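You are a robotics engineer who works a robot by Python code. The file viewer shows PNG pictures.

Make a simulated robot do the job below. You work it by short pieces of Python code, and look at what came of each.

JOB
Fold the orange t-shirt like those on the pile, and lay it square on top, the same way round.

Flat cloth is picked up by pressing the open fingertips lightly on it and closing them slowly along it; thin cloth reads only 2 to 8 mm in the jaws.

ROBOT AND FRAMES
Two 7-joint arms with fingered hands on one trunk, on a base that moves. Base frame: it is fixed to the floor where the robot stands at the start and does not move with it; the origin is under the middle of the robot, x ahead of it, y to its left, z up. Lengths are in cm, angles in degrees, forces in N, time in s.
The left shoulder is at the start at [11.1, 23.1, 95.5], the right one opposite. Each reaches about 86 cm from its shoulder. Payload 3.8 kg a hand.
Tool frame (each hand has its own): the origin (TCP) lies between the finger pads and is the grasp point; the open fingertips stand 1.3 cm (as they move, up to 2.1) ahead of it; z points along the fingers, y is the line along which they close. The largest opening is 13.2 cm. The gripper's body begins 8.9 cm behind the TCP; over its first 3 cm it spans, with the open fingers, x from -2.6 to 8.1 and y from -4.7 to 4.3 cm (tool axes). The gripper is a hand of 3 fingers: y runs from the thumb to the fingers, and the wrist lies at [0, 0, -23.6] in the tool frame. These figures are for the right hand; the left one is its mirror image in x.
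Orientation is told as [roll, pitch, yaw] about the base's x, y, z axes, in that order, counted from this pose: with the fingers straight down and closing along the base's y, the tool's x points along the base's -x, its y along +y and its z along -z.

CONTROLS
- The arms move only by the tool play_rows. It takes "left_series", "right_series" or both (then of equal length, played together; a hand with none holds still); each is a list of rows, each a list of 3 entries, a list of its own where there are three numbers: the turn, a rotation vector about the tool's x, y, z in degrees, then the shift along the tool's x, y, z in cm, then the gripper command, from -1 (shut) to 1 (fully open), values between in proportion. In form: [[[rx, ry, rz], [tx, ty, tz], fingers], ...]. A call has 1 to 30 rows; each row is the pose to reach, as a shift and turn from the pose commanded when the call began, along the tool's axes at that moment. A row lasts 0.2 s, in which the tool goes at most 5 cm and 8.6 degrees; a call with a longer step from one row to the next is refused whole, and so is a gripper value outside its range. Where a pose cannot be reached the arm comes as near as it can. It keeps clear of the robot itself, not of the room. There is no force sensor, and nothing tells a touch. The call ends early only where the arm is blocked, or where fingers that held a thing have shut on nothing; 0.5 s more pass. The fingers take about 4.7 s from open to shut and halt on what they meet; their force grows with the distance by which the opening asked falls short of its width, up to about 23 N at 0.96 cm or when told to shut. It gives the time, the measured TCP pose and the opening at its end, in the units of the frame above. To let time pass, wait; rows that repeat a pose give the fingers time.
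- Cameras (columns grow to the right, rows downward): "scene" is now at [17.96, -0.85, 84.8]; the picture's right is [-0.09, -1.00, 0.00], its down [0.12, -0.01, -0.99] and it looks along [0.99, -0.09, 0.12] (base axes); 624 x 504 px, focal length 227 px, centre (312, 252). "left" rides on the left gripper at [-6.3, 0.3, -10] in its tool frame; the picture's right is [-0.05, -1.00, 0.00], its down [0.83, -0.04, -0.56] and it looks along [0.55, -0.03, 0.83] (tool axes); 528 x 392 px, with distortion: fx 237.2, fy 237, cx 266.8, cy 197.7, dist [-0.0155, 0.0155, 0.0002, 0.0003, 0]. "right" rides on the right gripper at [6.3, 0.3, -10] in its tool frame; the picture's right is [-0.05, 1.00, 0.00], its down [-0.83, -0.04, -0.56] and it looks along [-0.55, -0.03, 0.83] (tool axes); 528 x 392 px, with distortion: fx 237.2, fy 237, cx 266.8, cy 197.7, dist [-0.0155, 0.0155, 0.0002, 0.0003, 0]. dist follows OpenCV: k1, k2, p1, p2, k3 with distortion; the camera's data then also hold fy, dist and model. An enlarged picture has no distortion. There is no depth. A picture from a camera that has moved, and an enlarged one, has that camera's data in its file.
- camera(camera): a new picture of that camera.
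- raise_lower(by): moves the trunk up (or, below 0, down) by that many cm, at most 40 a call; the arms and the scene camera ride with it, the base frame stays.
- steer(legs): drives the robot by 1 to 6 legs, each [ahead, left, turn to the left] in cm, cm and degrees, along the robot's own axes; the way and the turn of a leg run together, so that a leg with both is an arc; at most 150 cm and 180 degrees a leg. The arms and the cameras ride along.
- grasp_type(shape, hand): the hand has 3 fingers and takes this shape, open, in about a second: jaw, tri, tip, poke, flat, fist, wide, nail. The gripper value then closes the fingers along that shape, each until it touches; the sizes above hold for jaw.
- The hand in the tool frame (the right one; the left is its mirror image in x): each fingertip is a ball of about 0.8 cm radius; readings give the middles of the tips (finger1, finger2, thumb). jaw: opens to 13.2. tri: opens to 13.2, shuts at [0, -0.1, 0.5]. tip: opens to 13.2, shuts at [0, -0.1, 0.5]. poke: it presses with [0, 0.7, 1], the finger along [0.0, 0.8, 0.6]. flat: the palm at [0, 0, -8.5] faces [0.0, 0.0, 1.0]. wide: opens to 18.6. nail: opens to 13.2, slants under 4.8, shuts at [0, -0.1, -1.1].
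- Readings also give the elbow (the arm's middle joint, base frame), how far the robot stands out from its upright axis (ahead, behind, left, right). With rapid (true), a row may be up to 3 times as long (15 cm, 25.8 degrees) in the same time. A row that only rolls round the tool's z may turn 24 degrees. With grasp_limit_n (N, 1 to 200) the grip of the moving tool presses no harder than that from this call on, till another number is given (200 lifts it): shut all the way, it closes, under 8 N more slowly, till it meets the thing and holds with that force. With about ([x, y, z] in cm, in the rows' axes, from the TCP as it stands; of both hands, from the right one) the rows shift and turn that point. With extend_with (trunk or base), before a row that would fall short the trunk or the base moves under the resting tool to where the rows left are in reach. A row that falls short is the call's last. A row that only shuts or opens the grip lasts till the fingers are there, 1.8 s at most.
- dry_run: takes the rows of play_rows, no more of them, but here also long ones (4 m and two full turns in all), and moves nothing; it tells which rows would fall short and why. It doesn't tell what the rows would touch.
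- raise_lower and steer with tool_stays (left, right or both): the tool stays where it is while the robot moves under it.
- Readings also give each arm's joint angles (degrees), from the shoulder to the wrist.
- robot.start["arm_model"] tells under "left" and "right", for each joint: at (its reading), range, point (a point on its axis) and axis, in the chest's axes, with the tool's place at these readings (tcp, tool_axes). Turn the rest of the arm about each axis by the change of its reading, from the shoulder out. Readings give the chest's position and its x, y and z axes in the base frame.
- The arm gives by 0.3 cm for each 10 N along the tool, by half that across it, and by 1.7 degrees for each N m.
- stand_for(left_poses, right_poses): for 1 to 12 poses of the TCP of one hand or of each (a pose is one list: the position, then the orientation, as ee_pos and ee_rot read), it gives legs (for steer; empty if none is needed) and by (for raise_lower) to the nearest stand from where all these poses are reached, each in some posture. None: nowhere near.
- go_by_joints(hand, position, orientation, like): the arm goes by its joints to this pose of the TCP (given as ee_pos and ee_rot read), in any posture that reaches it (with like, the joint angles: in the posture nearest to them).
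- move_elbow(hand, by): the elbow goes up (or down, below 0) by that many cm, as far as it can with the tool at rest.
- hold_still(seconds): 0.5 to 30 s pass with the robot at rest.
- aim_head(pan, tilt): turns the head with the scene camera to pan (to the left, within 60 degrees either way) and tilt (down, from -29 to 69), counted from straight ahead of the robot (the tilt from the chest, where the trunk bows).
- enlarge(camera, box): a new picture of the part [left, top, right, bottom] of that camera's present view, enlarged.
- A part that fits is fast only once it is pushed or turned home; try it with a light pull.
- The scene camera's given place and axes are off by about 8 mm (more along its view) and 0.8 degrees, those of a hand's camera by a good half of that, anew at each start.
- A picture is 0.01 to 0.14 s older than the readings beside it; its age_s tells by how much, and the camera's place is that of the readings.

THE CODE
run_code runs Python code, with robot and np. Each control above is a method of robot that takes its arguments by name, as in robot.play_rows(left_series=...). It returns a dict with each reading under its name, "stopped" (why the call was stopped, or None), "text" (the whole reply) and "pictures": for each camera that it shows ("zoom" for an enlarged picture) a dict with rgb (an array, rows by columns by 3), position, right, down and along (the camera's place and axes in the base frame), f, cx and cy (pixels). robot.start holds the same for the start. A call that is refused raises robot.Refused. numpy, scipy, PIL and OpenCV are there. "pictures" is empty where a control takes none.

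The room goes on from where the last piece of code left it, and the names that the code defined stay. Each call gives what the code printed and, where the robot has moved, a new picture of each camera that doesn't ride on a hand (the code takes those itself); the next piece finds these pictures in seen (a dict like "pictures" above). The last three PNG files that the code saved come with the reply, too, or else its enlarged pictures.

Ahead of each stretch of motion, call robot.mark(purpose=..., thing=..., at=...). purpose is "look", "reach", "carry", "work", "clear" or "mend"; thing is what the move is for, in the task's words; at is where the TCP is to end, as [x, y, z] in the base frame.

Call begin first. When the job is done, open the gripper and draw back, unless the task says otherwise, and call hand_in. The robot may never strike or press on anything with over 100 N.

Request:
begin()

```text
The code runs in /workdir/runs/start0.
time_s: 0.0
left_ee_pos: [56.31, 15.38, 100.26]
left_ee_rot: [-0.4, -0.3, -0.1]
left_finger_gap: 13.2
left_shape: jaw
left_fingertips: [[-1.22, 7.33, 0.47], [1.21, 7.42, 0.53], [0.01, -7.51, 0.44]]
left_joint angles: [160.5, 59.2, -93.5, 71.3, -59.6, 106.8, -42.7]
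left_elbow: [35.4, 34.38, 113.69]
right_ee_pos: [40.01, -19.01, 99.97]
right_ee_rot: [-0.3, 0.0, -0.5]
right_finger_gap: 13.2
right_shape: jaw
right_fingertips: [[1.24, 7.4, 0.5], [-1.16, 7.33, 0.42], [0.01, -7.54, 0.4]]
right_joint angles: [163.8, 80.0, -82.0, 109.9, -49.5, 108.7, 161.4]
right_elbow: [28.91, -44.3, 112.42]
trunk travel left (down, up): [-23.4, 24.8]
robot x, y, heading: [0.13, -0.06, 0.2]
stands out: [65.0, 30.0, 41.0, 51.0]
chest position: [6.7, -0.0, 94.02]
chest axes: [[0.8067, 0.0, -0.591], [0.0, 1.0, 0.0], [0.591, 0.0, 0.8067]]
head pan, tilt: [-5.1, -6.9]
at 0 s; pictures: scene
```

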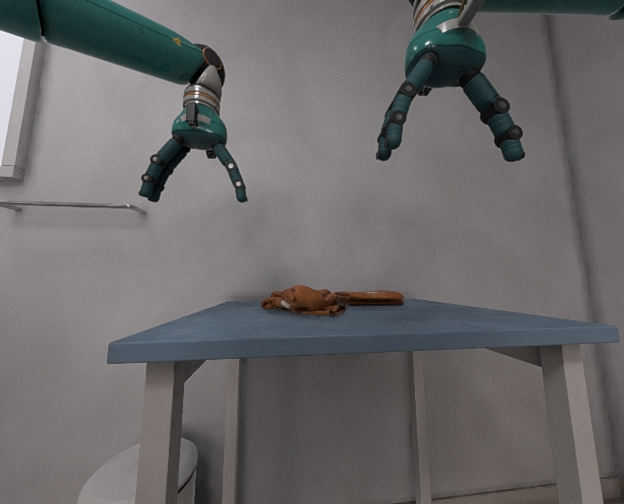

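```python
from PIL import Image
print({k:v for k,v in robot.start.items() if k not in('pictures','text')})
def save(p,name,scale=1):
    im=Image.fromarray(np.asarray(p['rgb']).astype(np.uint8))
    if scale!=1: im=im.resize((int(im.width*scale),int(im.height*scale)),Image.LANCZOS)
    im.save(name)
L=robot.camera(camera='left'); R=robot.camera(camera='right')
print(L['text'])
pl=L['pictures']['left']; pr=R['pictures']['right']
print({k:v for k,v in pl.items() if k!='rgb'})
save(pl,'l.png',2); save(pr,'r.png',2)
z=robot.enlarge(camera='scene',box=[240,250,420,340])
save(z['pictures']['zoom'],'z.png')
```

```text
{'stopped': None, 'time_s': 0.0, 'left_ee_pos': [56.31, 15.38, 100.26], 'left_ee_rot': [-0.4, -0.3, -0.1], 'left_finger_gap': 13.2, 'left_shape': 'jaw', 'left_fingertips': [[-1.22, 7.33, 0.47], [1.21, 7.42, 0.53], [0.01, -7.51, 0.44]], 'left_joint angles': [160.5, 59.2, -93.5, 71.3, -59.6, 106.8, -42.7], 'left_elbow': [35.4, 34.38, 113.69], 'right_ee_pos': [40.01, -19.01, 99.97], 'right_ee_rot': [-0.3, 0.0, -0.5], 'right_finger_gap': 13.2, 'right_shape': 'jaw', 'right_fingertips': [[1.24, 7.4, 0.5], [-1.16, 7.33, 0.42], [0.01, -7.54, 0.4]], 'right_joint angles': [163.8, 80.0, -82.0, 109.9, -49.5, 108.7, 161.4], 'right_elbow': [28.91, -44.3, 112.42], 'trunk travel left (down, up)': [-23.4, 24.8], 'robot x, y, heading': [0.13, -0.06, 0.2], 'stands out': [65.0, 30.0, 41.0, 51.0], 'chest position': [6.7, -0.0, 94.02], 'chest axes': [[0.8067, 0.0, -0.591], [0.0, 1.0, 0.0], [0.591, 0.0, 0.8067]], 'head pan, tilt': [-5.1, -6.9], 'arm_model': {'left': {'at': [160.47, 59.18, -93.53, 71.33, -59.59, 106.75, -42.65], 'range': [[-66.0, 170.0], [-23.0, 147.0], [-147.0, 147.0], [2.0, 144.0], [-164.0, 164.0], [-115.0, 115.0], [-172.0, 172.0]], 'point': [[2.0, 17.39, 0.0], [2.68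, 23.12, 3.79], [5.09, 27.3, 12.17], [11.52, 34.43, 32.81], [15.25, 29.78, 40.8], [22.25, 15.55, 53.37], [25.53, 15.51, 48.95]], 'axis': [[0.0, -0.9553, -0.2955], [-0.9425, -0.0988, 0.3194], [-0.2484, -0.4322, -0.8669], [0.9269, 0.1539, -0.3423], [-0.3461, 0.7034, -0.6209], [0.5945, 0.6764, 0.4349], [-0.5953, 0.0065, 0.8035]], 'slides': [False, False, False, False, False, False, False], 'tcp': [36.32, 15.39, 34.38], 'tool_axes': [[-0.8035, 0.0016, -0.5953], [0.0051, 1.0, -0.0043], [0.5953, -0.0065, -0.8035]]}, 'right': {'at': [163.78, 80.0, -82.04, 109.87, -49.45, 108.69, 161.43], 'range': [[-66.0, 170.0], [-23.0, 147.0], [-147.0, 147.0], [2.0, 144.0], [-164.0, 164.0], [-115.0, 115.0], [-172.0, 172.0]], 'point': [[2.0, -17.39, 0.0], [2.57, -23.11, 3.82], [3.8, -30.07, 10.42], [7.02, -44.27, 27.91], [8.09, -37.03, 34.69], [9.37, -18.88, 43.53], [12.62, -18.91, 39.1]], 'axis': [[0.0, -0.9553, 0.2955], [0.9602, -0.0826, -0.2669], [0.1277, -0.7201, 0.6821], [-0.9853, -0.0136, 0.1701], [0.0631, 0.8972, 0.4371], [-0.761, 0.3266, -0.5605], [0.5914, -0.0058, -0.8064]], 'slides': [False, False, False, False, False, False, False], 'tcp': [23.34, -19.02, 24.48], 'tool_axes': [[-0.8063, 0.0086, -0.5914], [0.0104, 1.0, 0.0004], [0.5914, -0.0058, -0.8064]]}}}
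taken
{'position': array([ 62.58,  15.78, 110.39]), 'right': array([ 0.0499, -0.9987,  0.006 ]), 'down': array([-0.8337, -0.0384,  0.5509]), 'along': array([-0.5499, -0.0325, -0.8346]), 'f': 237.2, 'cx': 266.8, 'cy': 197.7, 'fy': 237.0, 'dist': array([-0.0155,  0.0155,  0.0002,  0.0003,  0.    ]), 'model': 'radial', 'age_s': 0.04}
at 0 s; pictures: l.png, r.png, z.png
```

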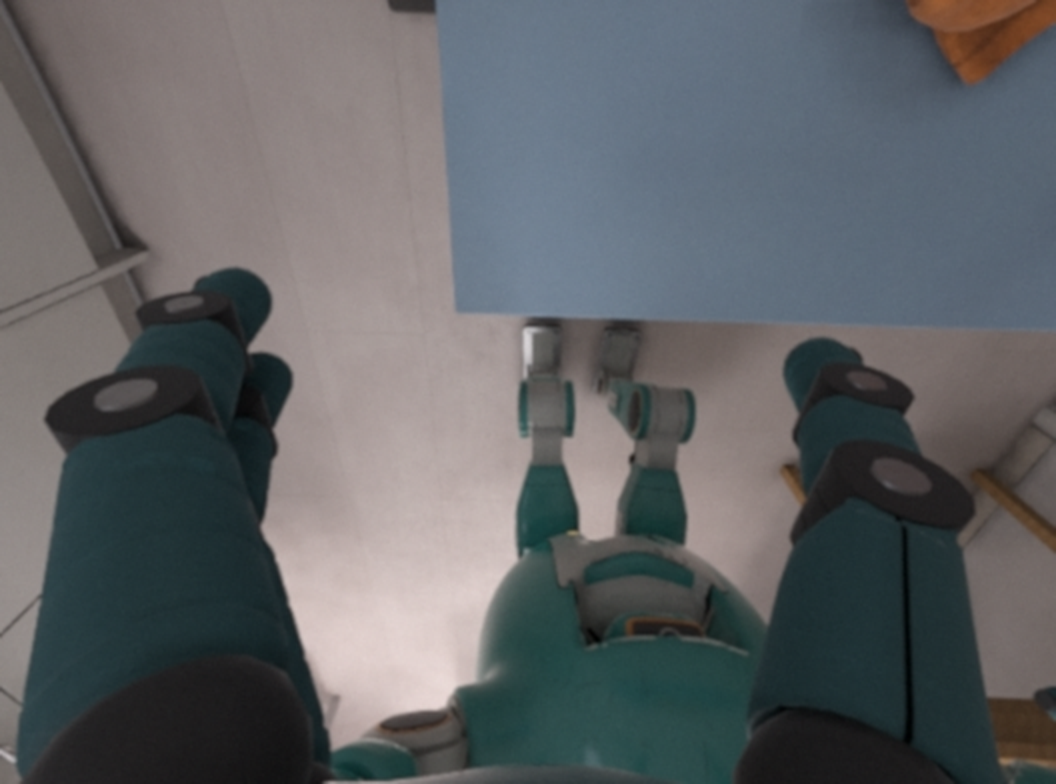

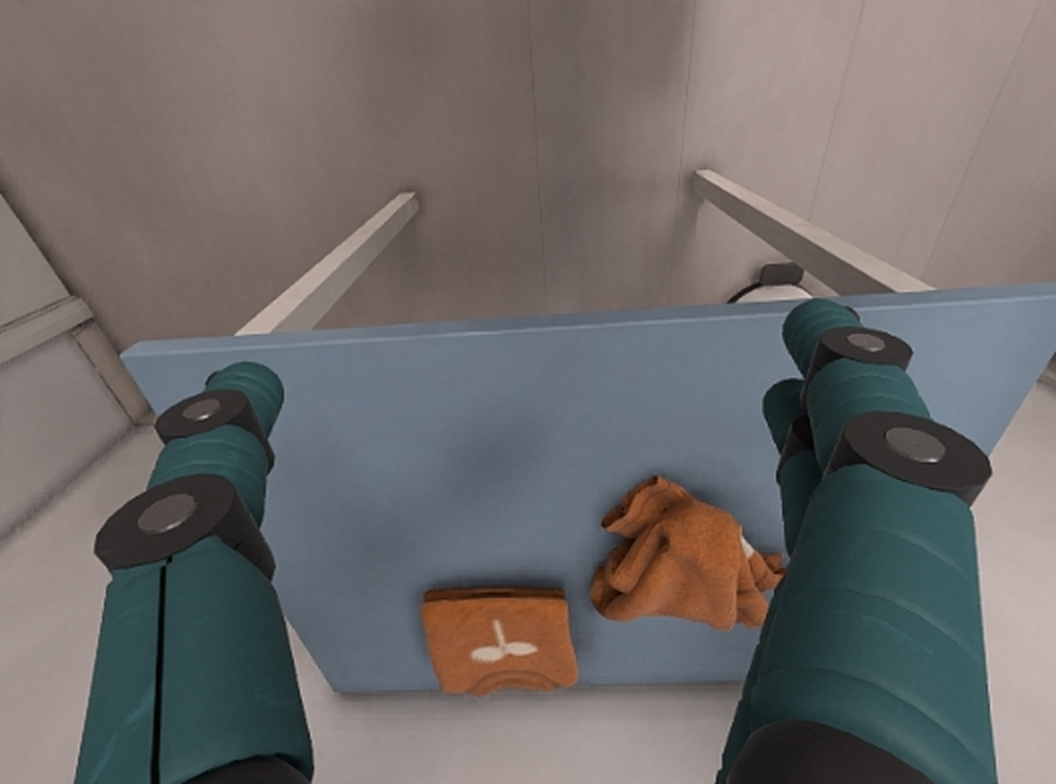

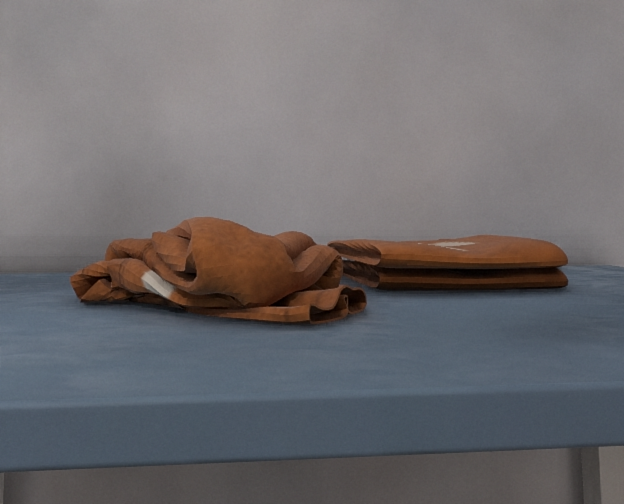

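```python
print({k:v for k,v in pr.items() if k!='rgb'})
ps=robot.start['pictures']['scene']
print({k:v for k,v in ps.items() if k!='rgb'})
z1=robot.enlarge(camera='right',box=[200,280,300,360])['pictures']['zoom']
z2=robot.enlarge(camera='right',box=[285,230,405,325])['pictures']['zoom']
z3=robot.enlarge(camera='scene',box=[325,275,415,320])['pictures']['zoom']
print({k:v for k,v in z1.items() if k!='rgb'}, z1['rgb'].shape)
def rot180(p,name,s=2):
    im=Image.fromarray(np.asarray(p['rgb']).astype(np.uint8)).rotate(180)
    im=im.resize((im.width*s,im.height*s),Image.LANCZOS); im.save(name)
save(z1,'z1.png',2);save(z2,'z2.png',2);save(z3,'z3.png',2)
```

```text
{'position': array([ 33.68, -18.55, 110.09]), 'right': array([ 0.061 ,  0.9982, -0.0046]), 'down': array([ 0.8297, -0.0481,  0.5561]), 'along': array([ 0.5549, -0.0377, -0.8311]), 'f': 237.2, 'cx': 266.8, 'cy': 197.7, 'fy': 237.0, 'dist': array([-0.0155,  0.0155,  0.0002,  0.0003,  0.    ]), 'model': 'radial', 'age_s': 0.038}
{'position': array([17.96, -0.85, 84.8 ]), 'right': array([-0.088 , -0.9961,  0.    ]), 'down': array([ 0.1203, -0.0106, -0.9927]), 'along': array([ 0.9888, -0.0874,  0.1208]), 'f': 226.8, 'cx': 312.0, 'cy': 252.0, 'age_s': 0.02}
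{'position': array([ 33.68, -18.55, 110.09]), 'right': array([ 0.061 ,  0.9982, -0.0046]), 'down': array([ 0.8297, -0.0481,  0.5561]), 'along': array([ 0.5549, -0.0377, -0.8311]), 'f': 1156.8, 'cx': 346.3, 'cy': -402.4, 'age_s': 0.038} (393, 528, 3)
at 0 s; pictures: z1.png, z2.png, z3.png
```

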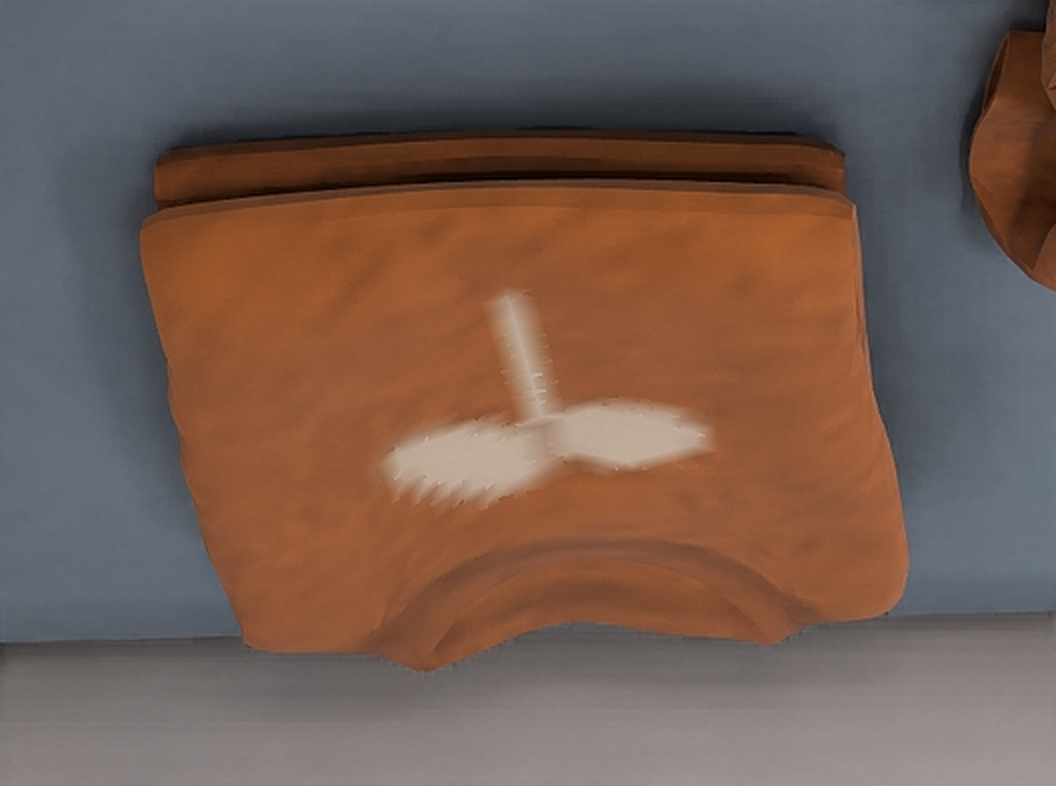

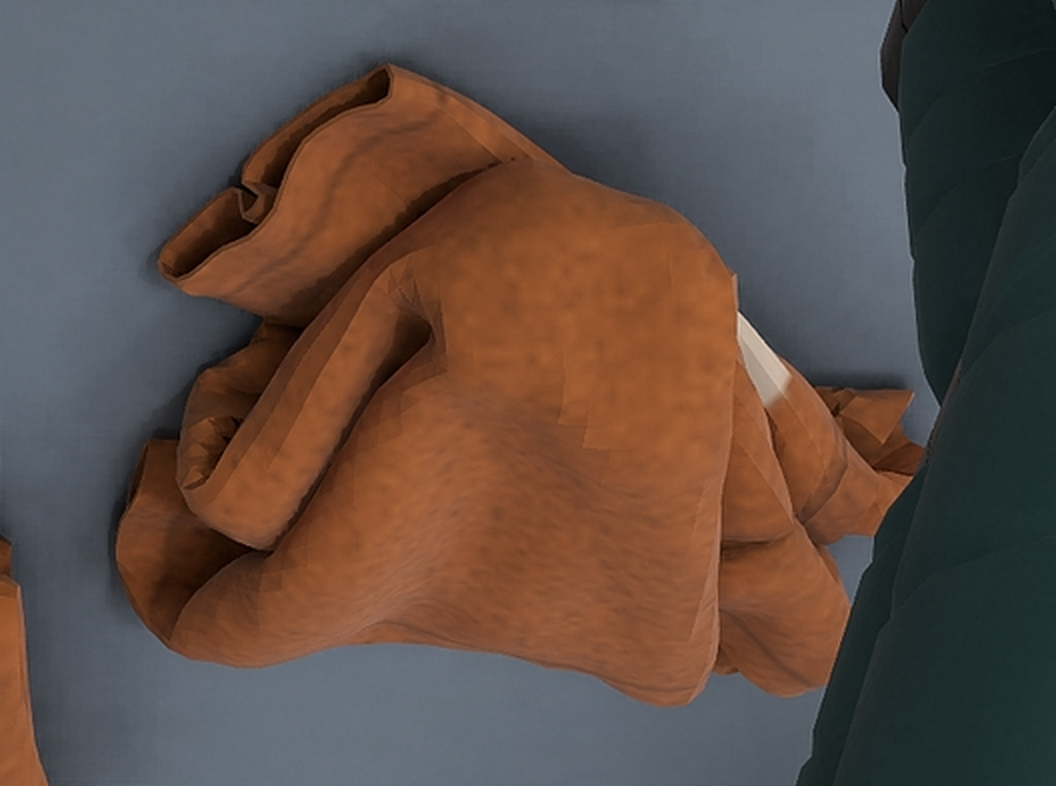

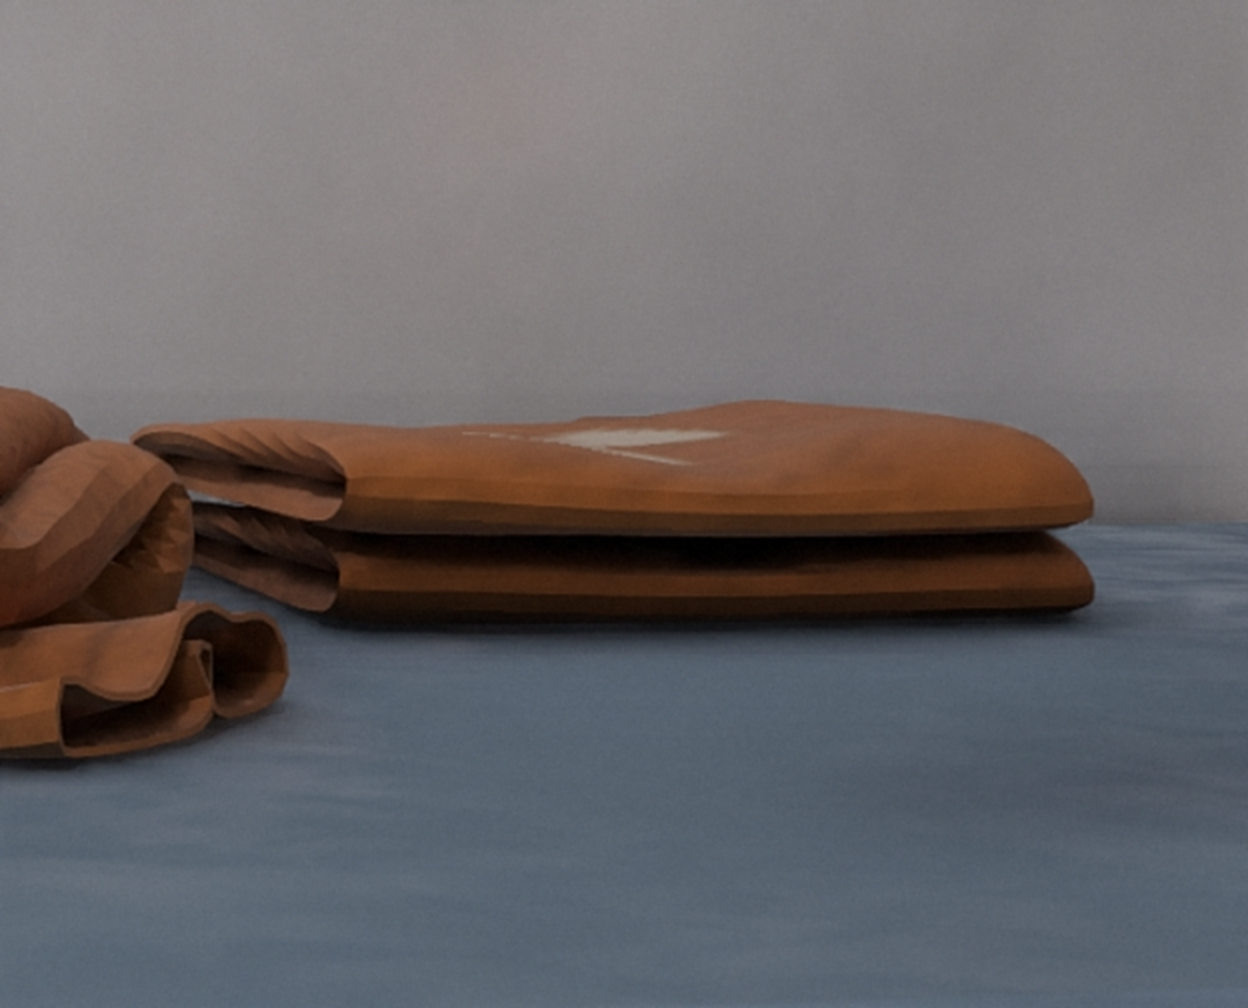

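```python
import cv2
from scipy.spatial.transform import Rotation as Rot
def ray(p,u,v):
    f=p['f']; fy=p.get('fy',f)
    if 'dist' in p and p['dist'] is not None:
        K=np.array([[f,0,p['cx']],[0,fy,p['cy']],[0,0,1.]])
        xy=cv2.undistortPoints(np.array([[[u,v]]],float),K,np.array(p['dist'],float))[0,0]
    else: xy=np.array([(u-p['cx'])/f,(v-p['cy'])/fy])
    d=np.array(p['along'])+xy[0]*np.array(p['right'])+xy[1]*np.array(p['down'])
    return np.array(p['position'],float),d/np.linalg.norm(d)
def onz(p,u,v,z):
    o,d=ray(p,u,v); return o+d*(z-o[2])/d[2]
def tri(*obs):
    A=np.zeros((3,3));b=np.zeros(3);rs=[]
    for p,u,v in obs:
        o,d=ray(p,u,v);M=np.eye(3)-np.outer(d,d);A+=M;b+=M@o;rs.append((o,M))
    X=np.linalg.solve(A,b)
    return X.round(2),[round(float(np.linalg.norm(M@(X-o))),2) for o,M in rs]
def proj(p,X):
    X=np.atleast_2d(np.array(X,float))-np.array(p['position'])
    z=X@np.array(p['along']); x=X@np.array(p['right'])/z; y=X@np.array(p['down'])/z
    if 'dist' in p and p['dist'] is not None:
        k1,k2,p1,p2,k3=p['dist']; r2=x*x+y*y; c=1+k1*r2+k2*r2*r2+k3*r2**3
        x,y=x*c+2*p1*x*y+p2*(r2+2*x*x), y*c+p1*(r2+2*y*y)+2*p2*x*y
    return np.stack([x*p['f']+p['cx'],y*p.get('fy',p['f'])+p['cy']],-1),z
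print('near left',tri((ps,110,343),(pl,228,156)))
print('near right',tri((ps,617,324),(pr,66,179)))
print('far right',tri((ps,417,299),(pr,167,345.5)))
print('pile near right top',tri((z3,1094/2,500/2),(z1,140/2,228/2)))
print('pile near left top',tri((z3,346/2,478/2),(z1,856/2,206/2)))
print('pile near right bot',tri((z3,1094/2,590/2),(z1,155/2,165/2)))
print('stem end',tri((z3,690/2,464/2),(z1,508/2,292/2)))
print('sleeve corner',tri((z3,62/2,685/2),(z2,390/2,66/2)), tri((z2,388/2,66/2),(pl,968/2,85/2)))
for z in (73,74,75):
    print(z,onz(pl,228,156,z),onz(pr,66,179,z),onz(pr,167,345.5,z),onz(ps,110,343,z),onz(ps,226,301,z),onz(ps,617,324,z))
```

```text
near left (array([48.03, 20.63, 77.33]), [0.04, 0.04])
near right (array([ 49.81, -51.04,  77.99]), [0.03, 0.03])
far right (array([106.8 , -51.93,  76.86]), [0.71, 0.71])
pile near right top (array([ 81.95, -33.75,  79.58]), [0.57, 0.57])
pile near left top (array([ 81.03, -17.51,  80.15]), [0.5, 0.5])
pile near right bot (array([ 82.39, -33.88,  77.69]), [0.56, 0.56])
stem end (array([ 83.71, -25.59,  80.26]), [0.43, 0.43])
sleeve corner (array([64.59, -8.92, 78.36]), [0.43, 0.43]) (array([63.87, -9.25, 78.4 ]), [0.36, 0.36])
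73 [46.09342913 21.30497152 73.        ] [ 52.29234173 -56.10282514  73.        ] [114.50842669 -56.29280474  73.        ] [65.3906257  32.97709188 73.        ] [149.99786572  35.43218703  73.        ] [ 73.13079653 -87.69521428  73.        ]
74 [46.53436443 21.1572055  74.        ] [ 51.7905261  -55.09034671  74.        ] [112.3291755  -55.27520418  74.        ] [61.37108115 30.11038918 74.        ] [138.80821609  32.35742542  74.        ] [ 68.4553053  -80.33545036  74.        ]
75 [46.97529973 21.00943948 75.        ] [ 51.28871047 -54.07786827  75.        ] [110.14992431 -54.25760362  75.        ] [57.35153659 27.24368648 75.        ] [127.61856645  29.28266381  75.        ] [ 63.77981407 -72.97568644  75.        ]
at 0 s; pictures: none, as the robot has not moved
```

```python
def topdown(p,z,xr=(44,110),yr=(-55,25),s=12,grid=True):
    xs=np.arange(xr[1],xr[0],-1/s); ys=np.arange(yr[1],yr[0],-1/s)
    X,Y=np.meshgrid(xs,ys,indexing='ij')
    uv,d=proj(p,np.stack([X.ravel(),Y.ravel(),np.full(X.size,z)],-1))
    uv[d<1]=-10
    im=cv2.remap(np.asarray(p['rgb']).astype(np.uint8),uv[:,0].reshape(X.shape).astype(np.float32),uv[:,1].reshape(X.shape).astype(np.float32),cv2.INTER_CUBIC)
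    if grid:
        ov=im.copy()
        for x in range(int(np.ceil(xr[0]/5)*5),int(xr[1])+1,5):
            r=int((xr[1]-x)*s); cv2.line(ov,(0,r),(im.shape[1],r),(255,255,255),1)
        for y in range(int(np.ceil(yr[0]/5)*5),int(yr[1])+1,5):
            c=int((yr[1]-y)*s); cv2.line(ov,(c,0),(c,im.shape[0]),(255,255,255),1)
        im=cv2.addWeighted(im,0.78,ov,0.22,0)
        for x in range(int(np.ceil(xr[0]/5)*5),int(xr[1])+1,5):
            cv2.putText(im,str(x),(2,int((xr[1]-x)*s)+4),0,0.42,(255,255,0),1)
        for y in range(int(np.ceil(yr[0]/5)*5),int(yr[1])+1,5):
            cv2.putText(im,str(y),(int((yr[1]-y)*s)-10,12),0,0.42,(255,255,0),1)
    return im
zf=robot.enlarge(camera='right',box=[140,200,420,380])['pictures']['zoom']
Image.fromarray(topdown(pr,77.3)).save('t1.png')
Image.fromarray(topdown(z1,80,xr=(76,106),yr=(-42,-10),s=30)).save('t2.png')
for n,(u,v) in dict(nr=(140,228),nl=(856,206),fr=(245,648),fl=(905,600),c1=(428,670),c2=(775,645)).items():
    print(n,onz(z1,u/2,v/2,80).round(1))
```

```text
nr [ 80.8 -33.9  80. ]
nl [ 80.8 -17.9  80. ]
fr [100.2 -34.9  80. ]
fl [ 98.5 -17.   80. ]
c1 [101.7 -30.1  80. ]
c2 [100.8 -20.6  80. ]
at 0 s; pictures: t1.png, t2.png
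```

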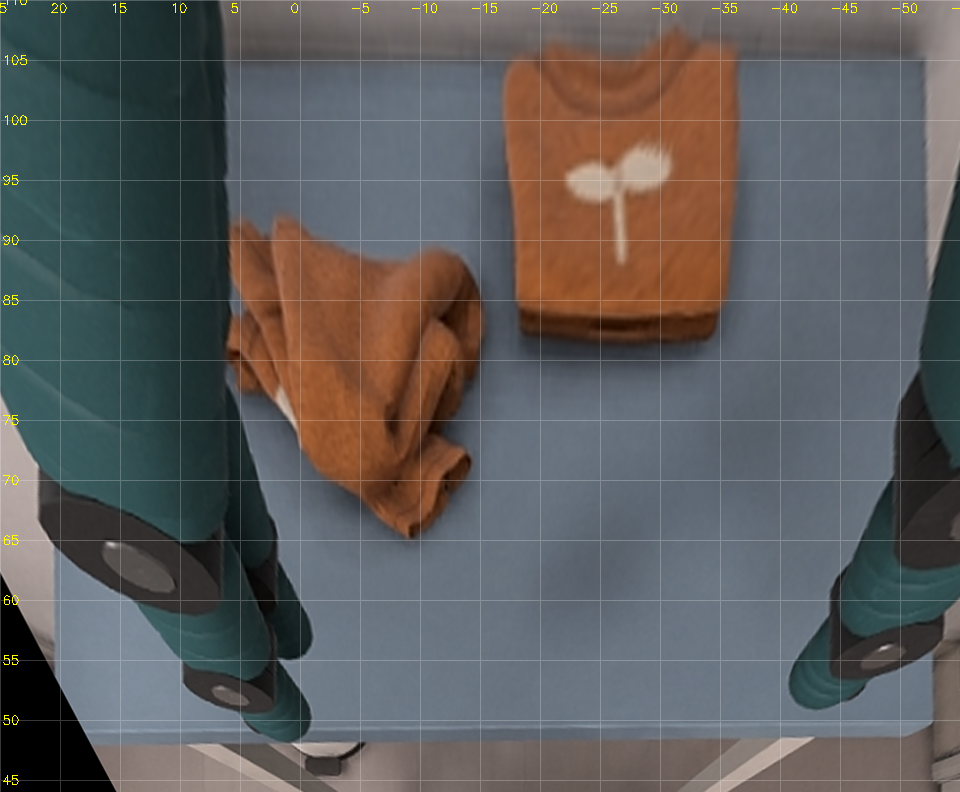

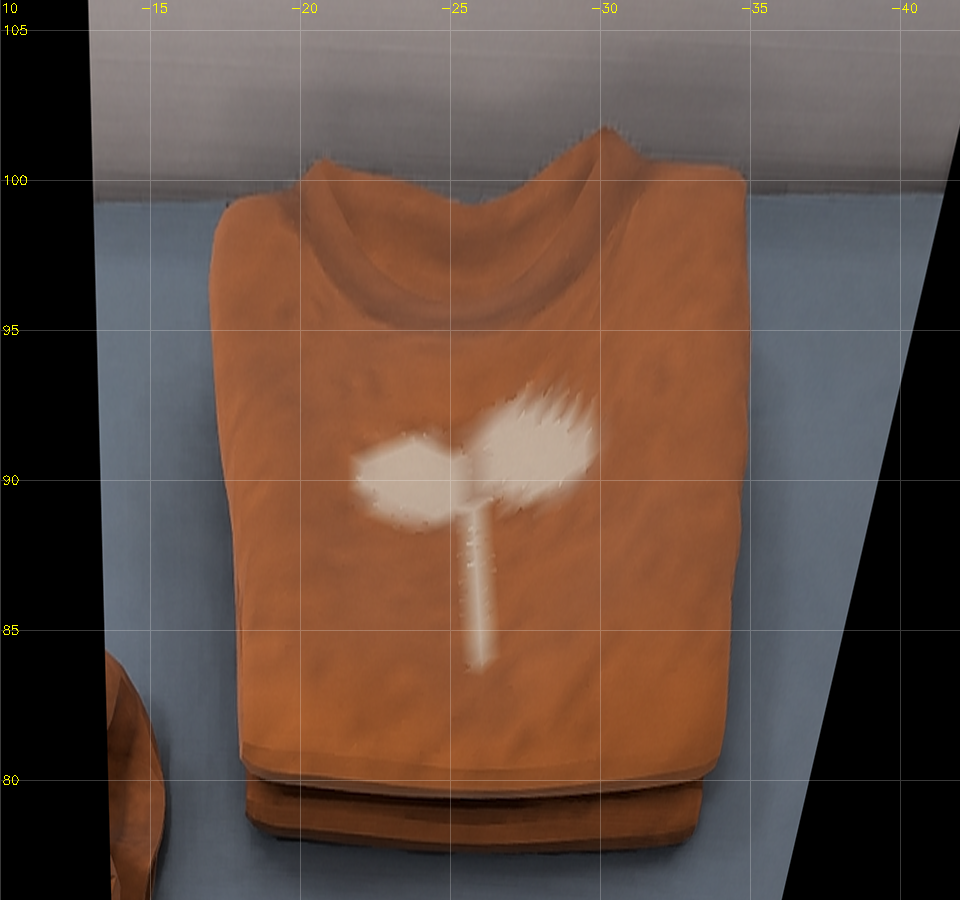

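```python
for lp,rp in [([[55,12,78,0,0,0],[92,10,78,0,0,0],[85,10,120,0,-60,0]],[[55,-20,78,0,0,0],[92,-16,78,0,0,0],[85,-16,120,0,-60,0]]),
              ([[100,-18,82,0,0,0],[81,-18,82,0,0,0]],[[100,-34,82,0,0,0],[81,-34,82,0,0,0]])]:
    try:
        r=robot.stand_for(left_poses=lp,right_poses=rp); print(r['text'])
    except Exception as e: print(e)
z4=robot.enlarge(camera='scene',box=[255,275,355,325])['pictures']['zoom']
save(z4,'z4.png',2)
z5=robot.enlarge(camera='left',box=[420,0,528,80])['pictures']['zoom']
save(z5,'z5.png',1)
```

```text
legs: None
by: None
legs: [[45.0, -15.0, 0.0]]
by: 20.0
at 0 s; pictures: scene, z4.png, z5.png
```

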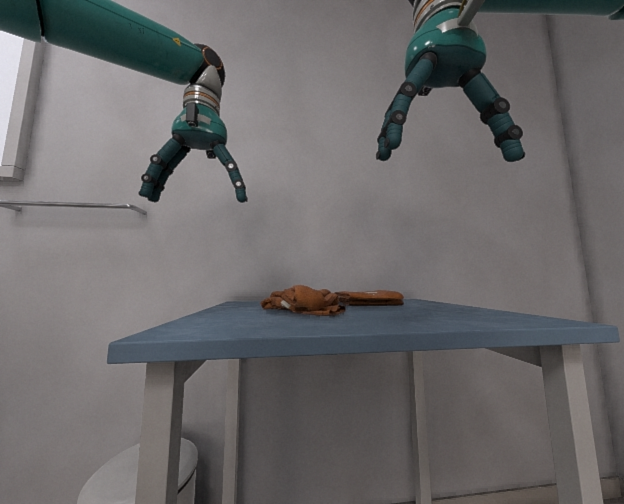

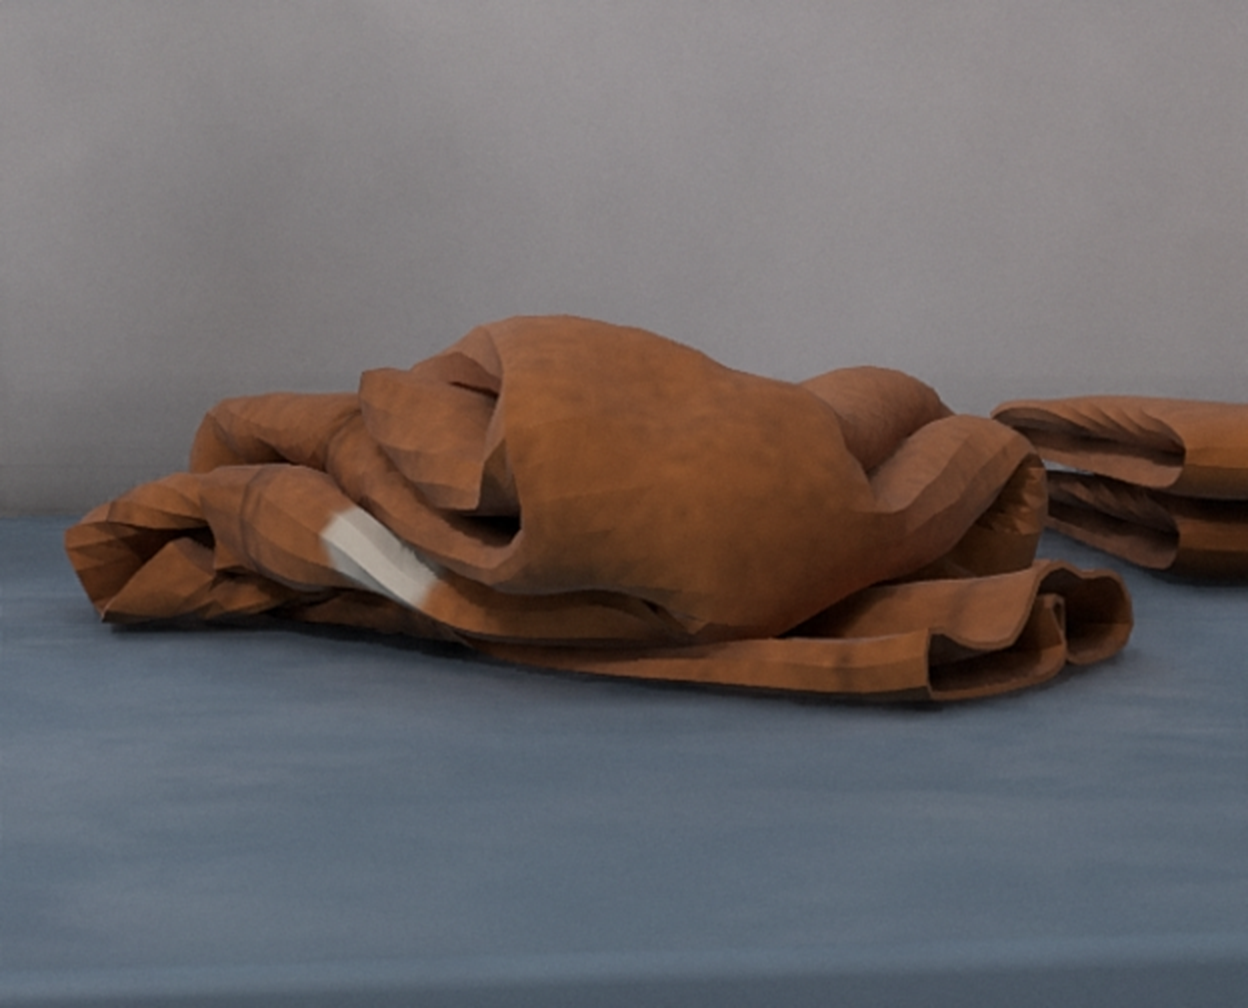

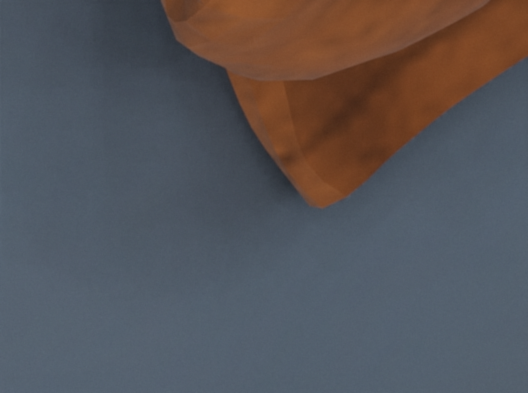

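```python
robot.mark(purpose='look',thing='orange t-shirt',at=[56,15,124])
r=robot.raise_lower(by=24); print(r['text'])
r=robot.aim_head(pan=-8,tilt=30); print(r['text'])
pr2=robot.camera(camera='right')['pictures']['right']; save(pr2,'r.png',2)
```

```text
time_s: 4.2
left_ee_pos: [56.37, 15.42, 124.12]
left_ee_rot: [-0.5, -0.1, -0.2]
left_finger_gap: 13.2
left_shape: jaw
left_fingertips: [[-1.22, 7.33, 0.47], [1.21, 7.42, 0.53], [0.01, -7.51, 0.44]]
left_joint angles: [122.5, 38.2, -74.8, 38.7, -76.5, 114.0, -59.5]
left_elbow: [31.71, 26.7, 134.9]
right_ee_pos: [40.04, -19.07, 123.86]
right_ee_rot: [-0.5, 0.3, -0.4]
right_finger_gap: 13.2
right_shape: jaw
right_fingertips: [[1.24, 7.4, 0.5], [-1.16, 7.33, 0.42], [0.01, -7.54, 0.4]]
right_joint angles: [119.8, 67.2, -67.4, 94.9, -59.8, 112.0, 152.4]
right_elbow: [25.1, -41.6, 135.2]
trunk travel left (down, up): [-47.4, 0.8]
robot x, y, heading: [0.14, -0.06, 0.2]
stands out: [65.0, 28.0, 33.0, 48.0]
chest position: [-1.01, -0.0, 117.73]
chest axes: [[0.987, 0.0, -0.1609], [0.0, 1.0, 0.0], [0.1609, 0.0, 0.987]]
head pan, tilt: [-5.0, 0.0]
time_s: 5.5
left_ee_pos: [56.34, 15.41, 124.18]
left_ee_rot: [-0.5, -0.1, -0.2]
left_finger_gap: 13.2
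left_shape: jaw
left_fingertips: [[-1.22, 7.33, 0.47], [1.21, 7.42, 0.53], [0.01, -7.51, 0.44]]
left_joint angles: [122.5, 38.2, -74.8, 38.8, -76.5, 114.0, -59.5]
left_elbow: [31.71, 26.7, 134.9]
right_ee_pos: [40.04, -19.06, 123.94]
right_ee_rot: [-0.5, 0.2, -0.4]
right_finger_gap: 13.2
right_shape: jaw
right_fingertips: [[1.24, 7.4, 0.5], [-1.16, 7.33, 0.42], [0.01, -7.54, 0.4]]
right_joint angles: [119.9, 67.2, -67.4, 95.0, -59.8, 112.0, 152.5]
right_elbow: [25.1, -41.69, 135.3]
trunk travel left (down, up): [-47.4, 0.8]
robot x, y, heading: [0.13, -0.06, 0.2]
stands out: [65.0, 28.0, 33.0, 48.0]
chest position: [-1.01, -0.0, 117.73]
chest axes: [[0.987, 0.0, -0.1609], [0.0, 1.0, 0.0], [0.1609, 0.0, 0.987]]
head pan, tilt: [-8.0, 30.1]
at 6 s; pictures: scene, r.png
```

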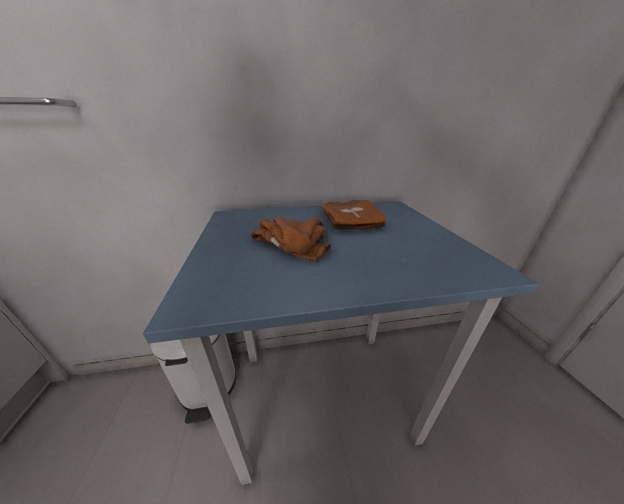

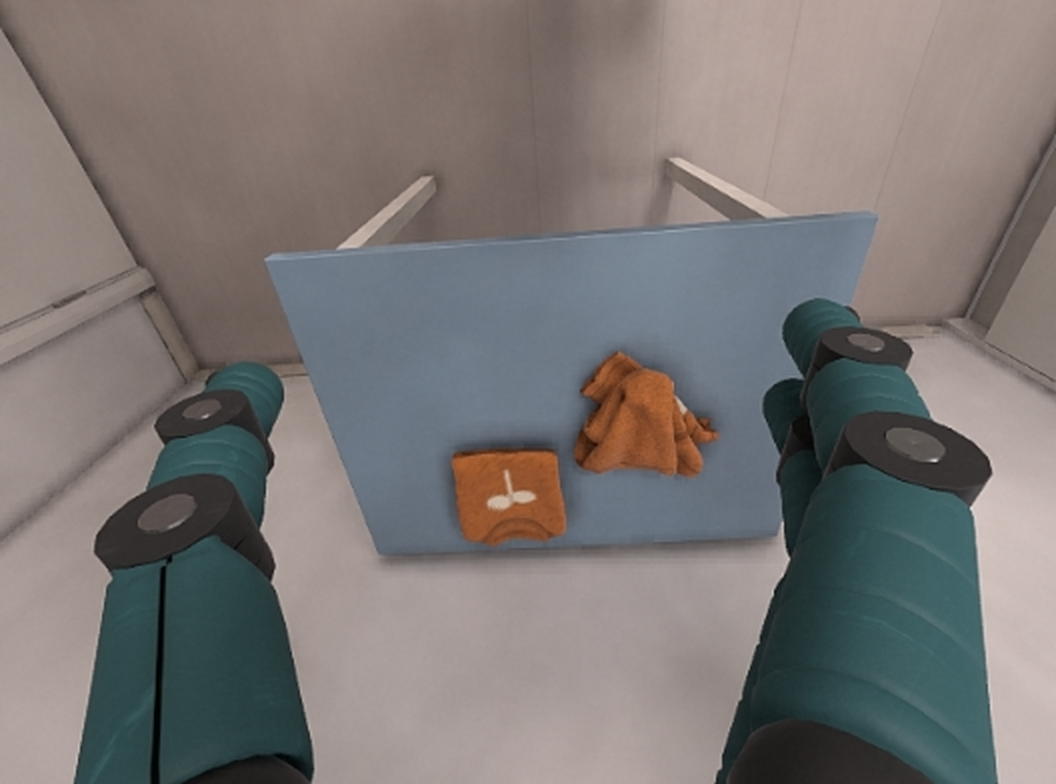

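```python
ps2=seen['scene']; print({k:v for k,v in ps2.items() if k!='rgb'})
print('near left',tri((ps,110,343),(pl,228,156),(ps2,144.5,333),(pr2,876/2,216/2)))
print('near right',tri((ps,617,324),(pr,66,179),(ps2,538,284),(pr2,267/2,261/2)))
print('far right',tri((pr,167,345.5),(ps2,400,202),(pr2,379/2,555/2)))
print('far left',tri((ps,226,301),(ps2,214,211.5),(pr2,777/2,535/2)))
za=robot.enlarge(camera='right',box=[278,168,372,246])['pictures']['zoom']
zb=robot.enlarge(camera='scene',box=[244,205,340,275])['pictures']['zoom']
rot180(za,'za.png'); save(zb,'zb.png',2)
Image.fromarray(topdown(za,79,xr=(60,92),yr=(-20,12),s=30)).save('t1.png')
```

```text
{'position': array([ 20.66,  -1.39, 105.19]), 'right': array([-0.1399, -0.9902,  0.    ]), 'down': array([-0.4964,  0.0701, -0.8652]), 'along': array([ 0.8567, -0.121 , -0.5014]), 'f': 226.8, 'cx': 312.0, 'cy': 252.0, 'age_s': 0.034}
near left (array([48.25, 20.45, 77.06]), [0.34, 0.4, 0.44, 1.07])
near right (array([ 50.06, -51.76,  77.44]), [0.5, 0.11, 0.74, 0.66])
far right (array([109.25, -53.29,  74.95]), [0.72, 1.14, 0.77])
far left (array([104.66,  22.38,  76.47]), [0.82, 0.79, 1.41])
at 6 s; pictures: za.png, zb.png, t1.png
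```

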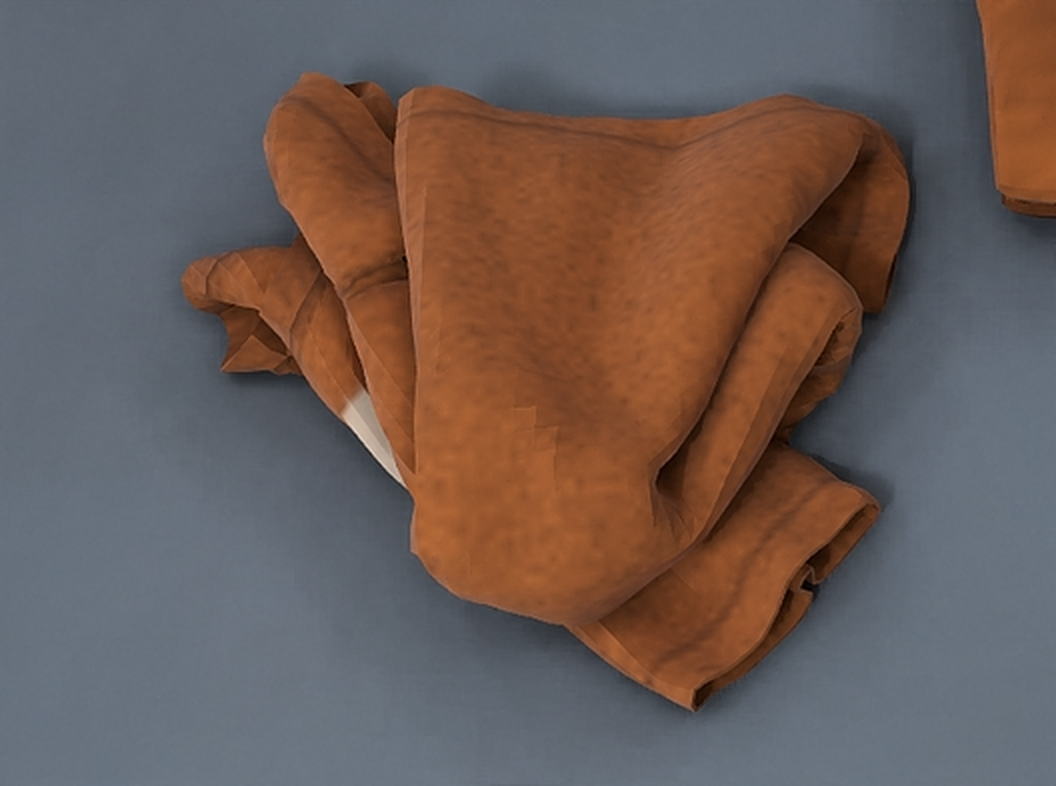

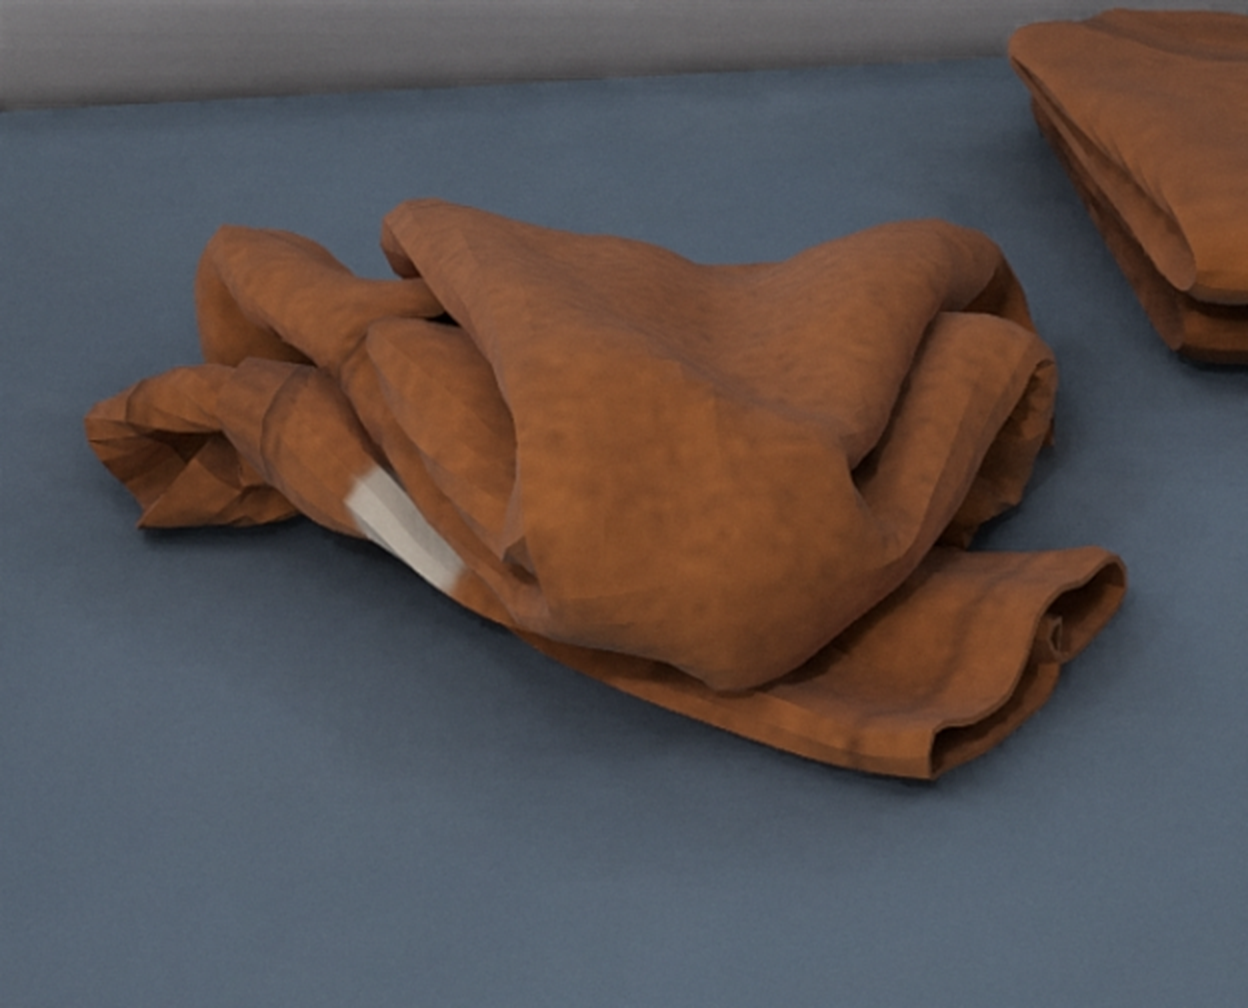

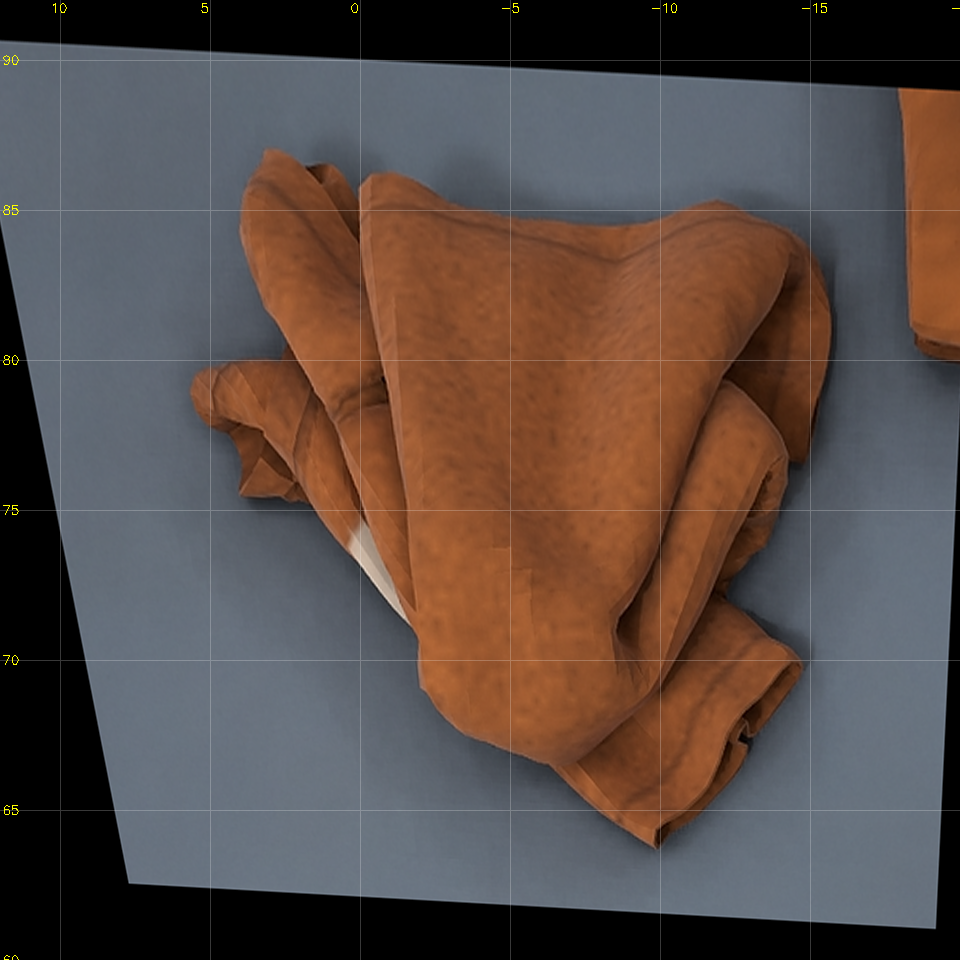

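```python
pl2=robot.camera(camera='left')['pictures']['left']; save(pl2,'l.png',2)
st=r
AM=robot.start['arm_model']
R0=np.diag([-1.,1,-1])
def rpy2R(a): return Rot.from_euler('xyz',a,degrees=True).as_matrix()@R0
def R2rpy(R): return Rot.from_matrix(R@R0).as_euler('xyz',degrees=True)
def chest(s): return np.array(s['chest position']),np.array(s['chest axes']).T
def fk(h,q,ch,full=False):
    m=AM[h]; R=np.eye(3); t=np.zeros(3); pts=[];axs=[]
    for i in range(7):
        a=np.array(m['axis'][i]);a=a/np.linalg.norm(a);p=np.array(m['point'][i])
        pts.append(R@p+t);axs.append(R@a)
        Ri=Rot.from_rotvec(a*np.radians(q[i]-m['at'][i])).as_matrix()
        t=R@(p-Ri@p)+t; R=R@Ri
    c,C=ch
    P=C@(R@np.array(m['tcp'])+t)+c; T=C@R@np.array(m['tool_axes']).T
    if full: return P,T,np.array(pts)@C.T+c,np.array(axs)@C.T
    return P,T
for h in('left','right'):
    P,T,pts,_=fk(h,st[h+'_joint angles'],chest(st),True); print(P.round(2),R2rpy(T).round(1),st[h+'_ee_pos'],st[h+'_ee_rot']); print(pts.round(1))
```

```text
[ 56.36  15.38 124.15] [-0.4 -0.1 -0.2] [56.34, 15.41, 124.18] [-0.5, -0.1, -0.2]
[[  1.   17.4 117.4]
 [  3.1  23.4 120.1]
 [ 11.6  25.2 124.4]
 [ 31.7  26.7 134.9]
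 [ 40.4  24.9 139.4]
 [ 56.3  15.6 147.8]
 [ 56.3  15.5 142.3]]
[ 40.04 -19.08 123.91] [-0.5  0.2 -0.5] [40.04, -19.06, 123.94] [-0.5, 0.2, -0.4]
[[  1.  -17.4 117.4]
 [  3.2 -23.4 120. ]
 [  9.3 -29.5 124.2]
 [ 25.1 -41.7 135.3]
 [ 31.3 -35.5 140.1]
 [ 40.1 -18.9 147.5]
 [ 40.1 -18.9 142. ]]
at 6 s; pictures: l.png
```

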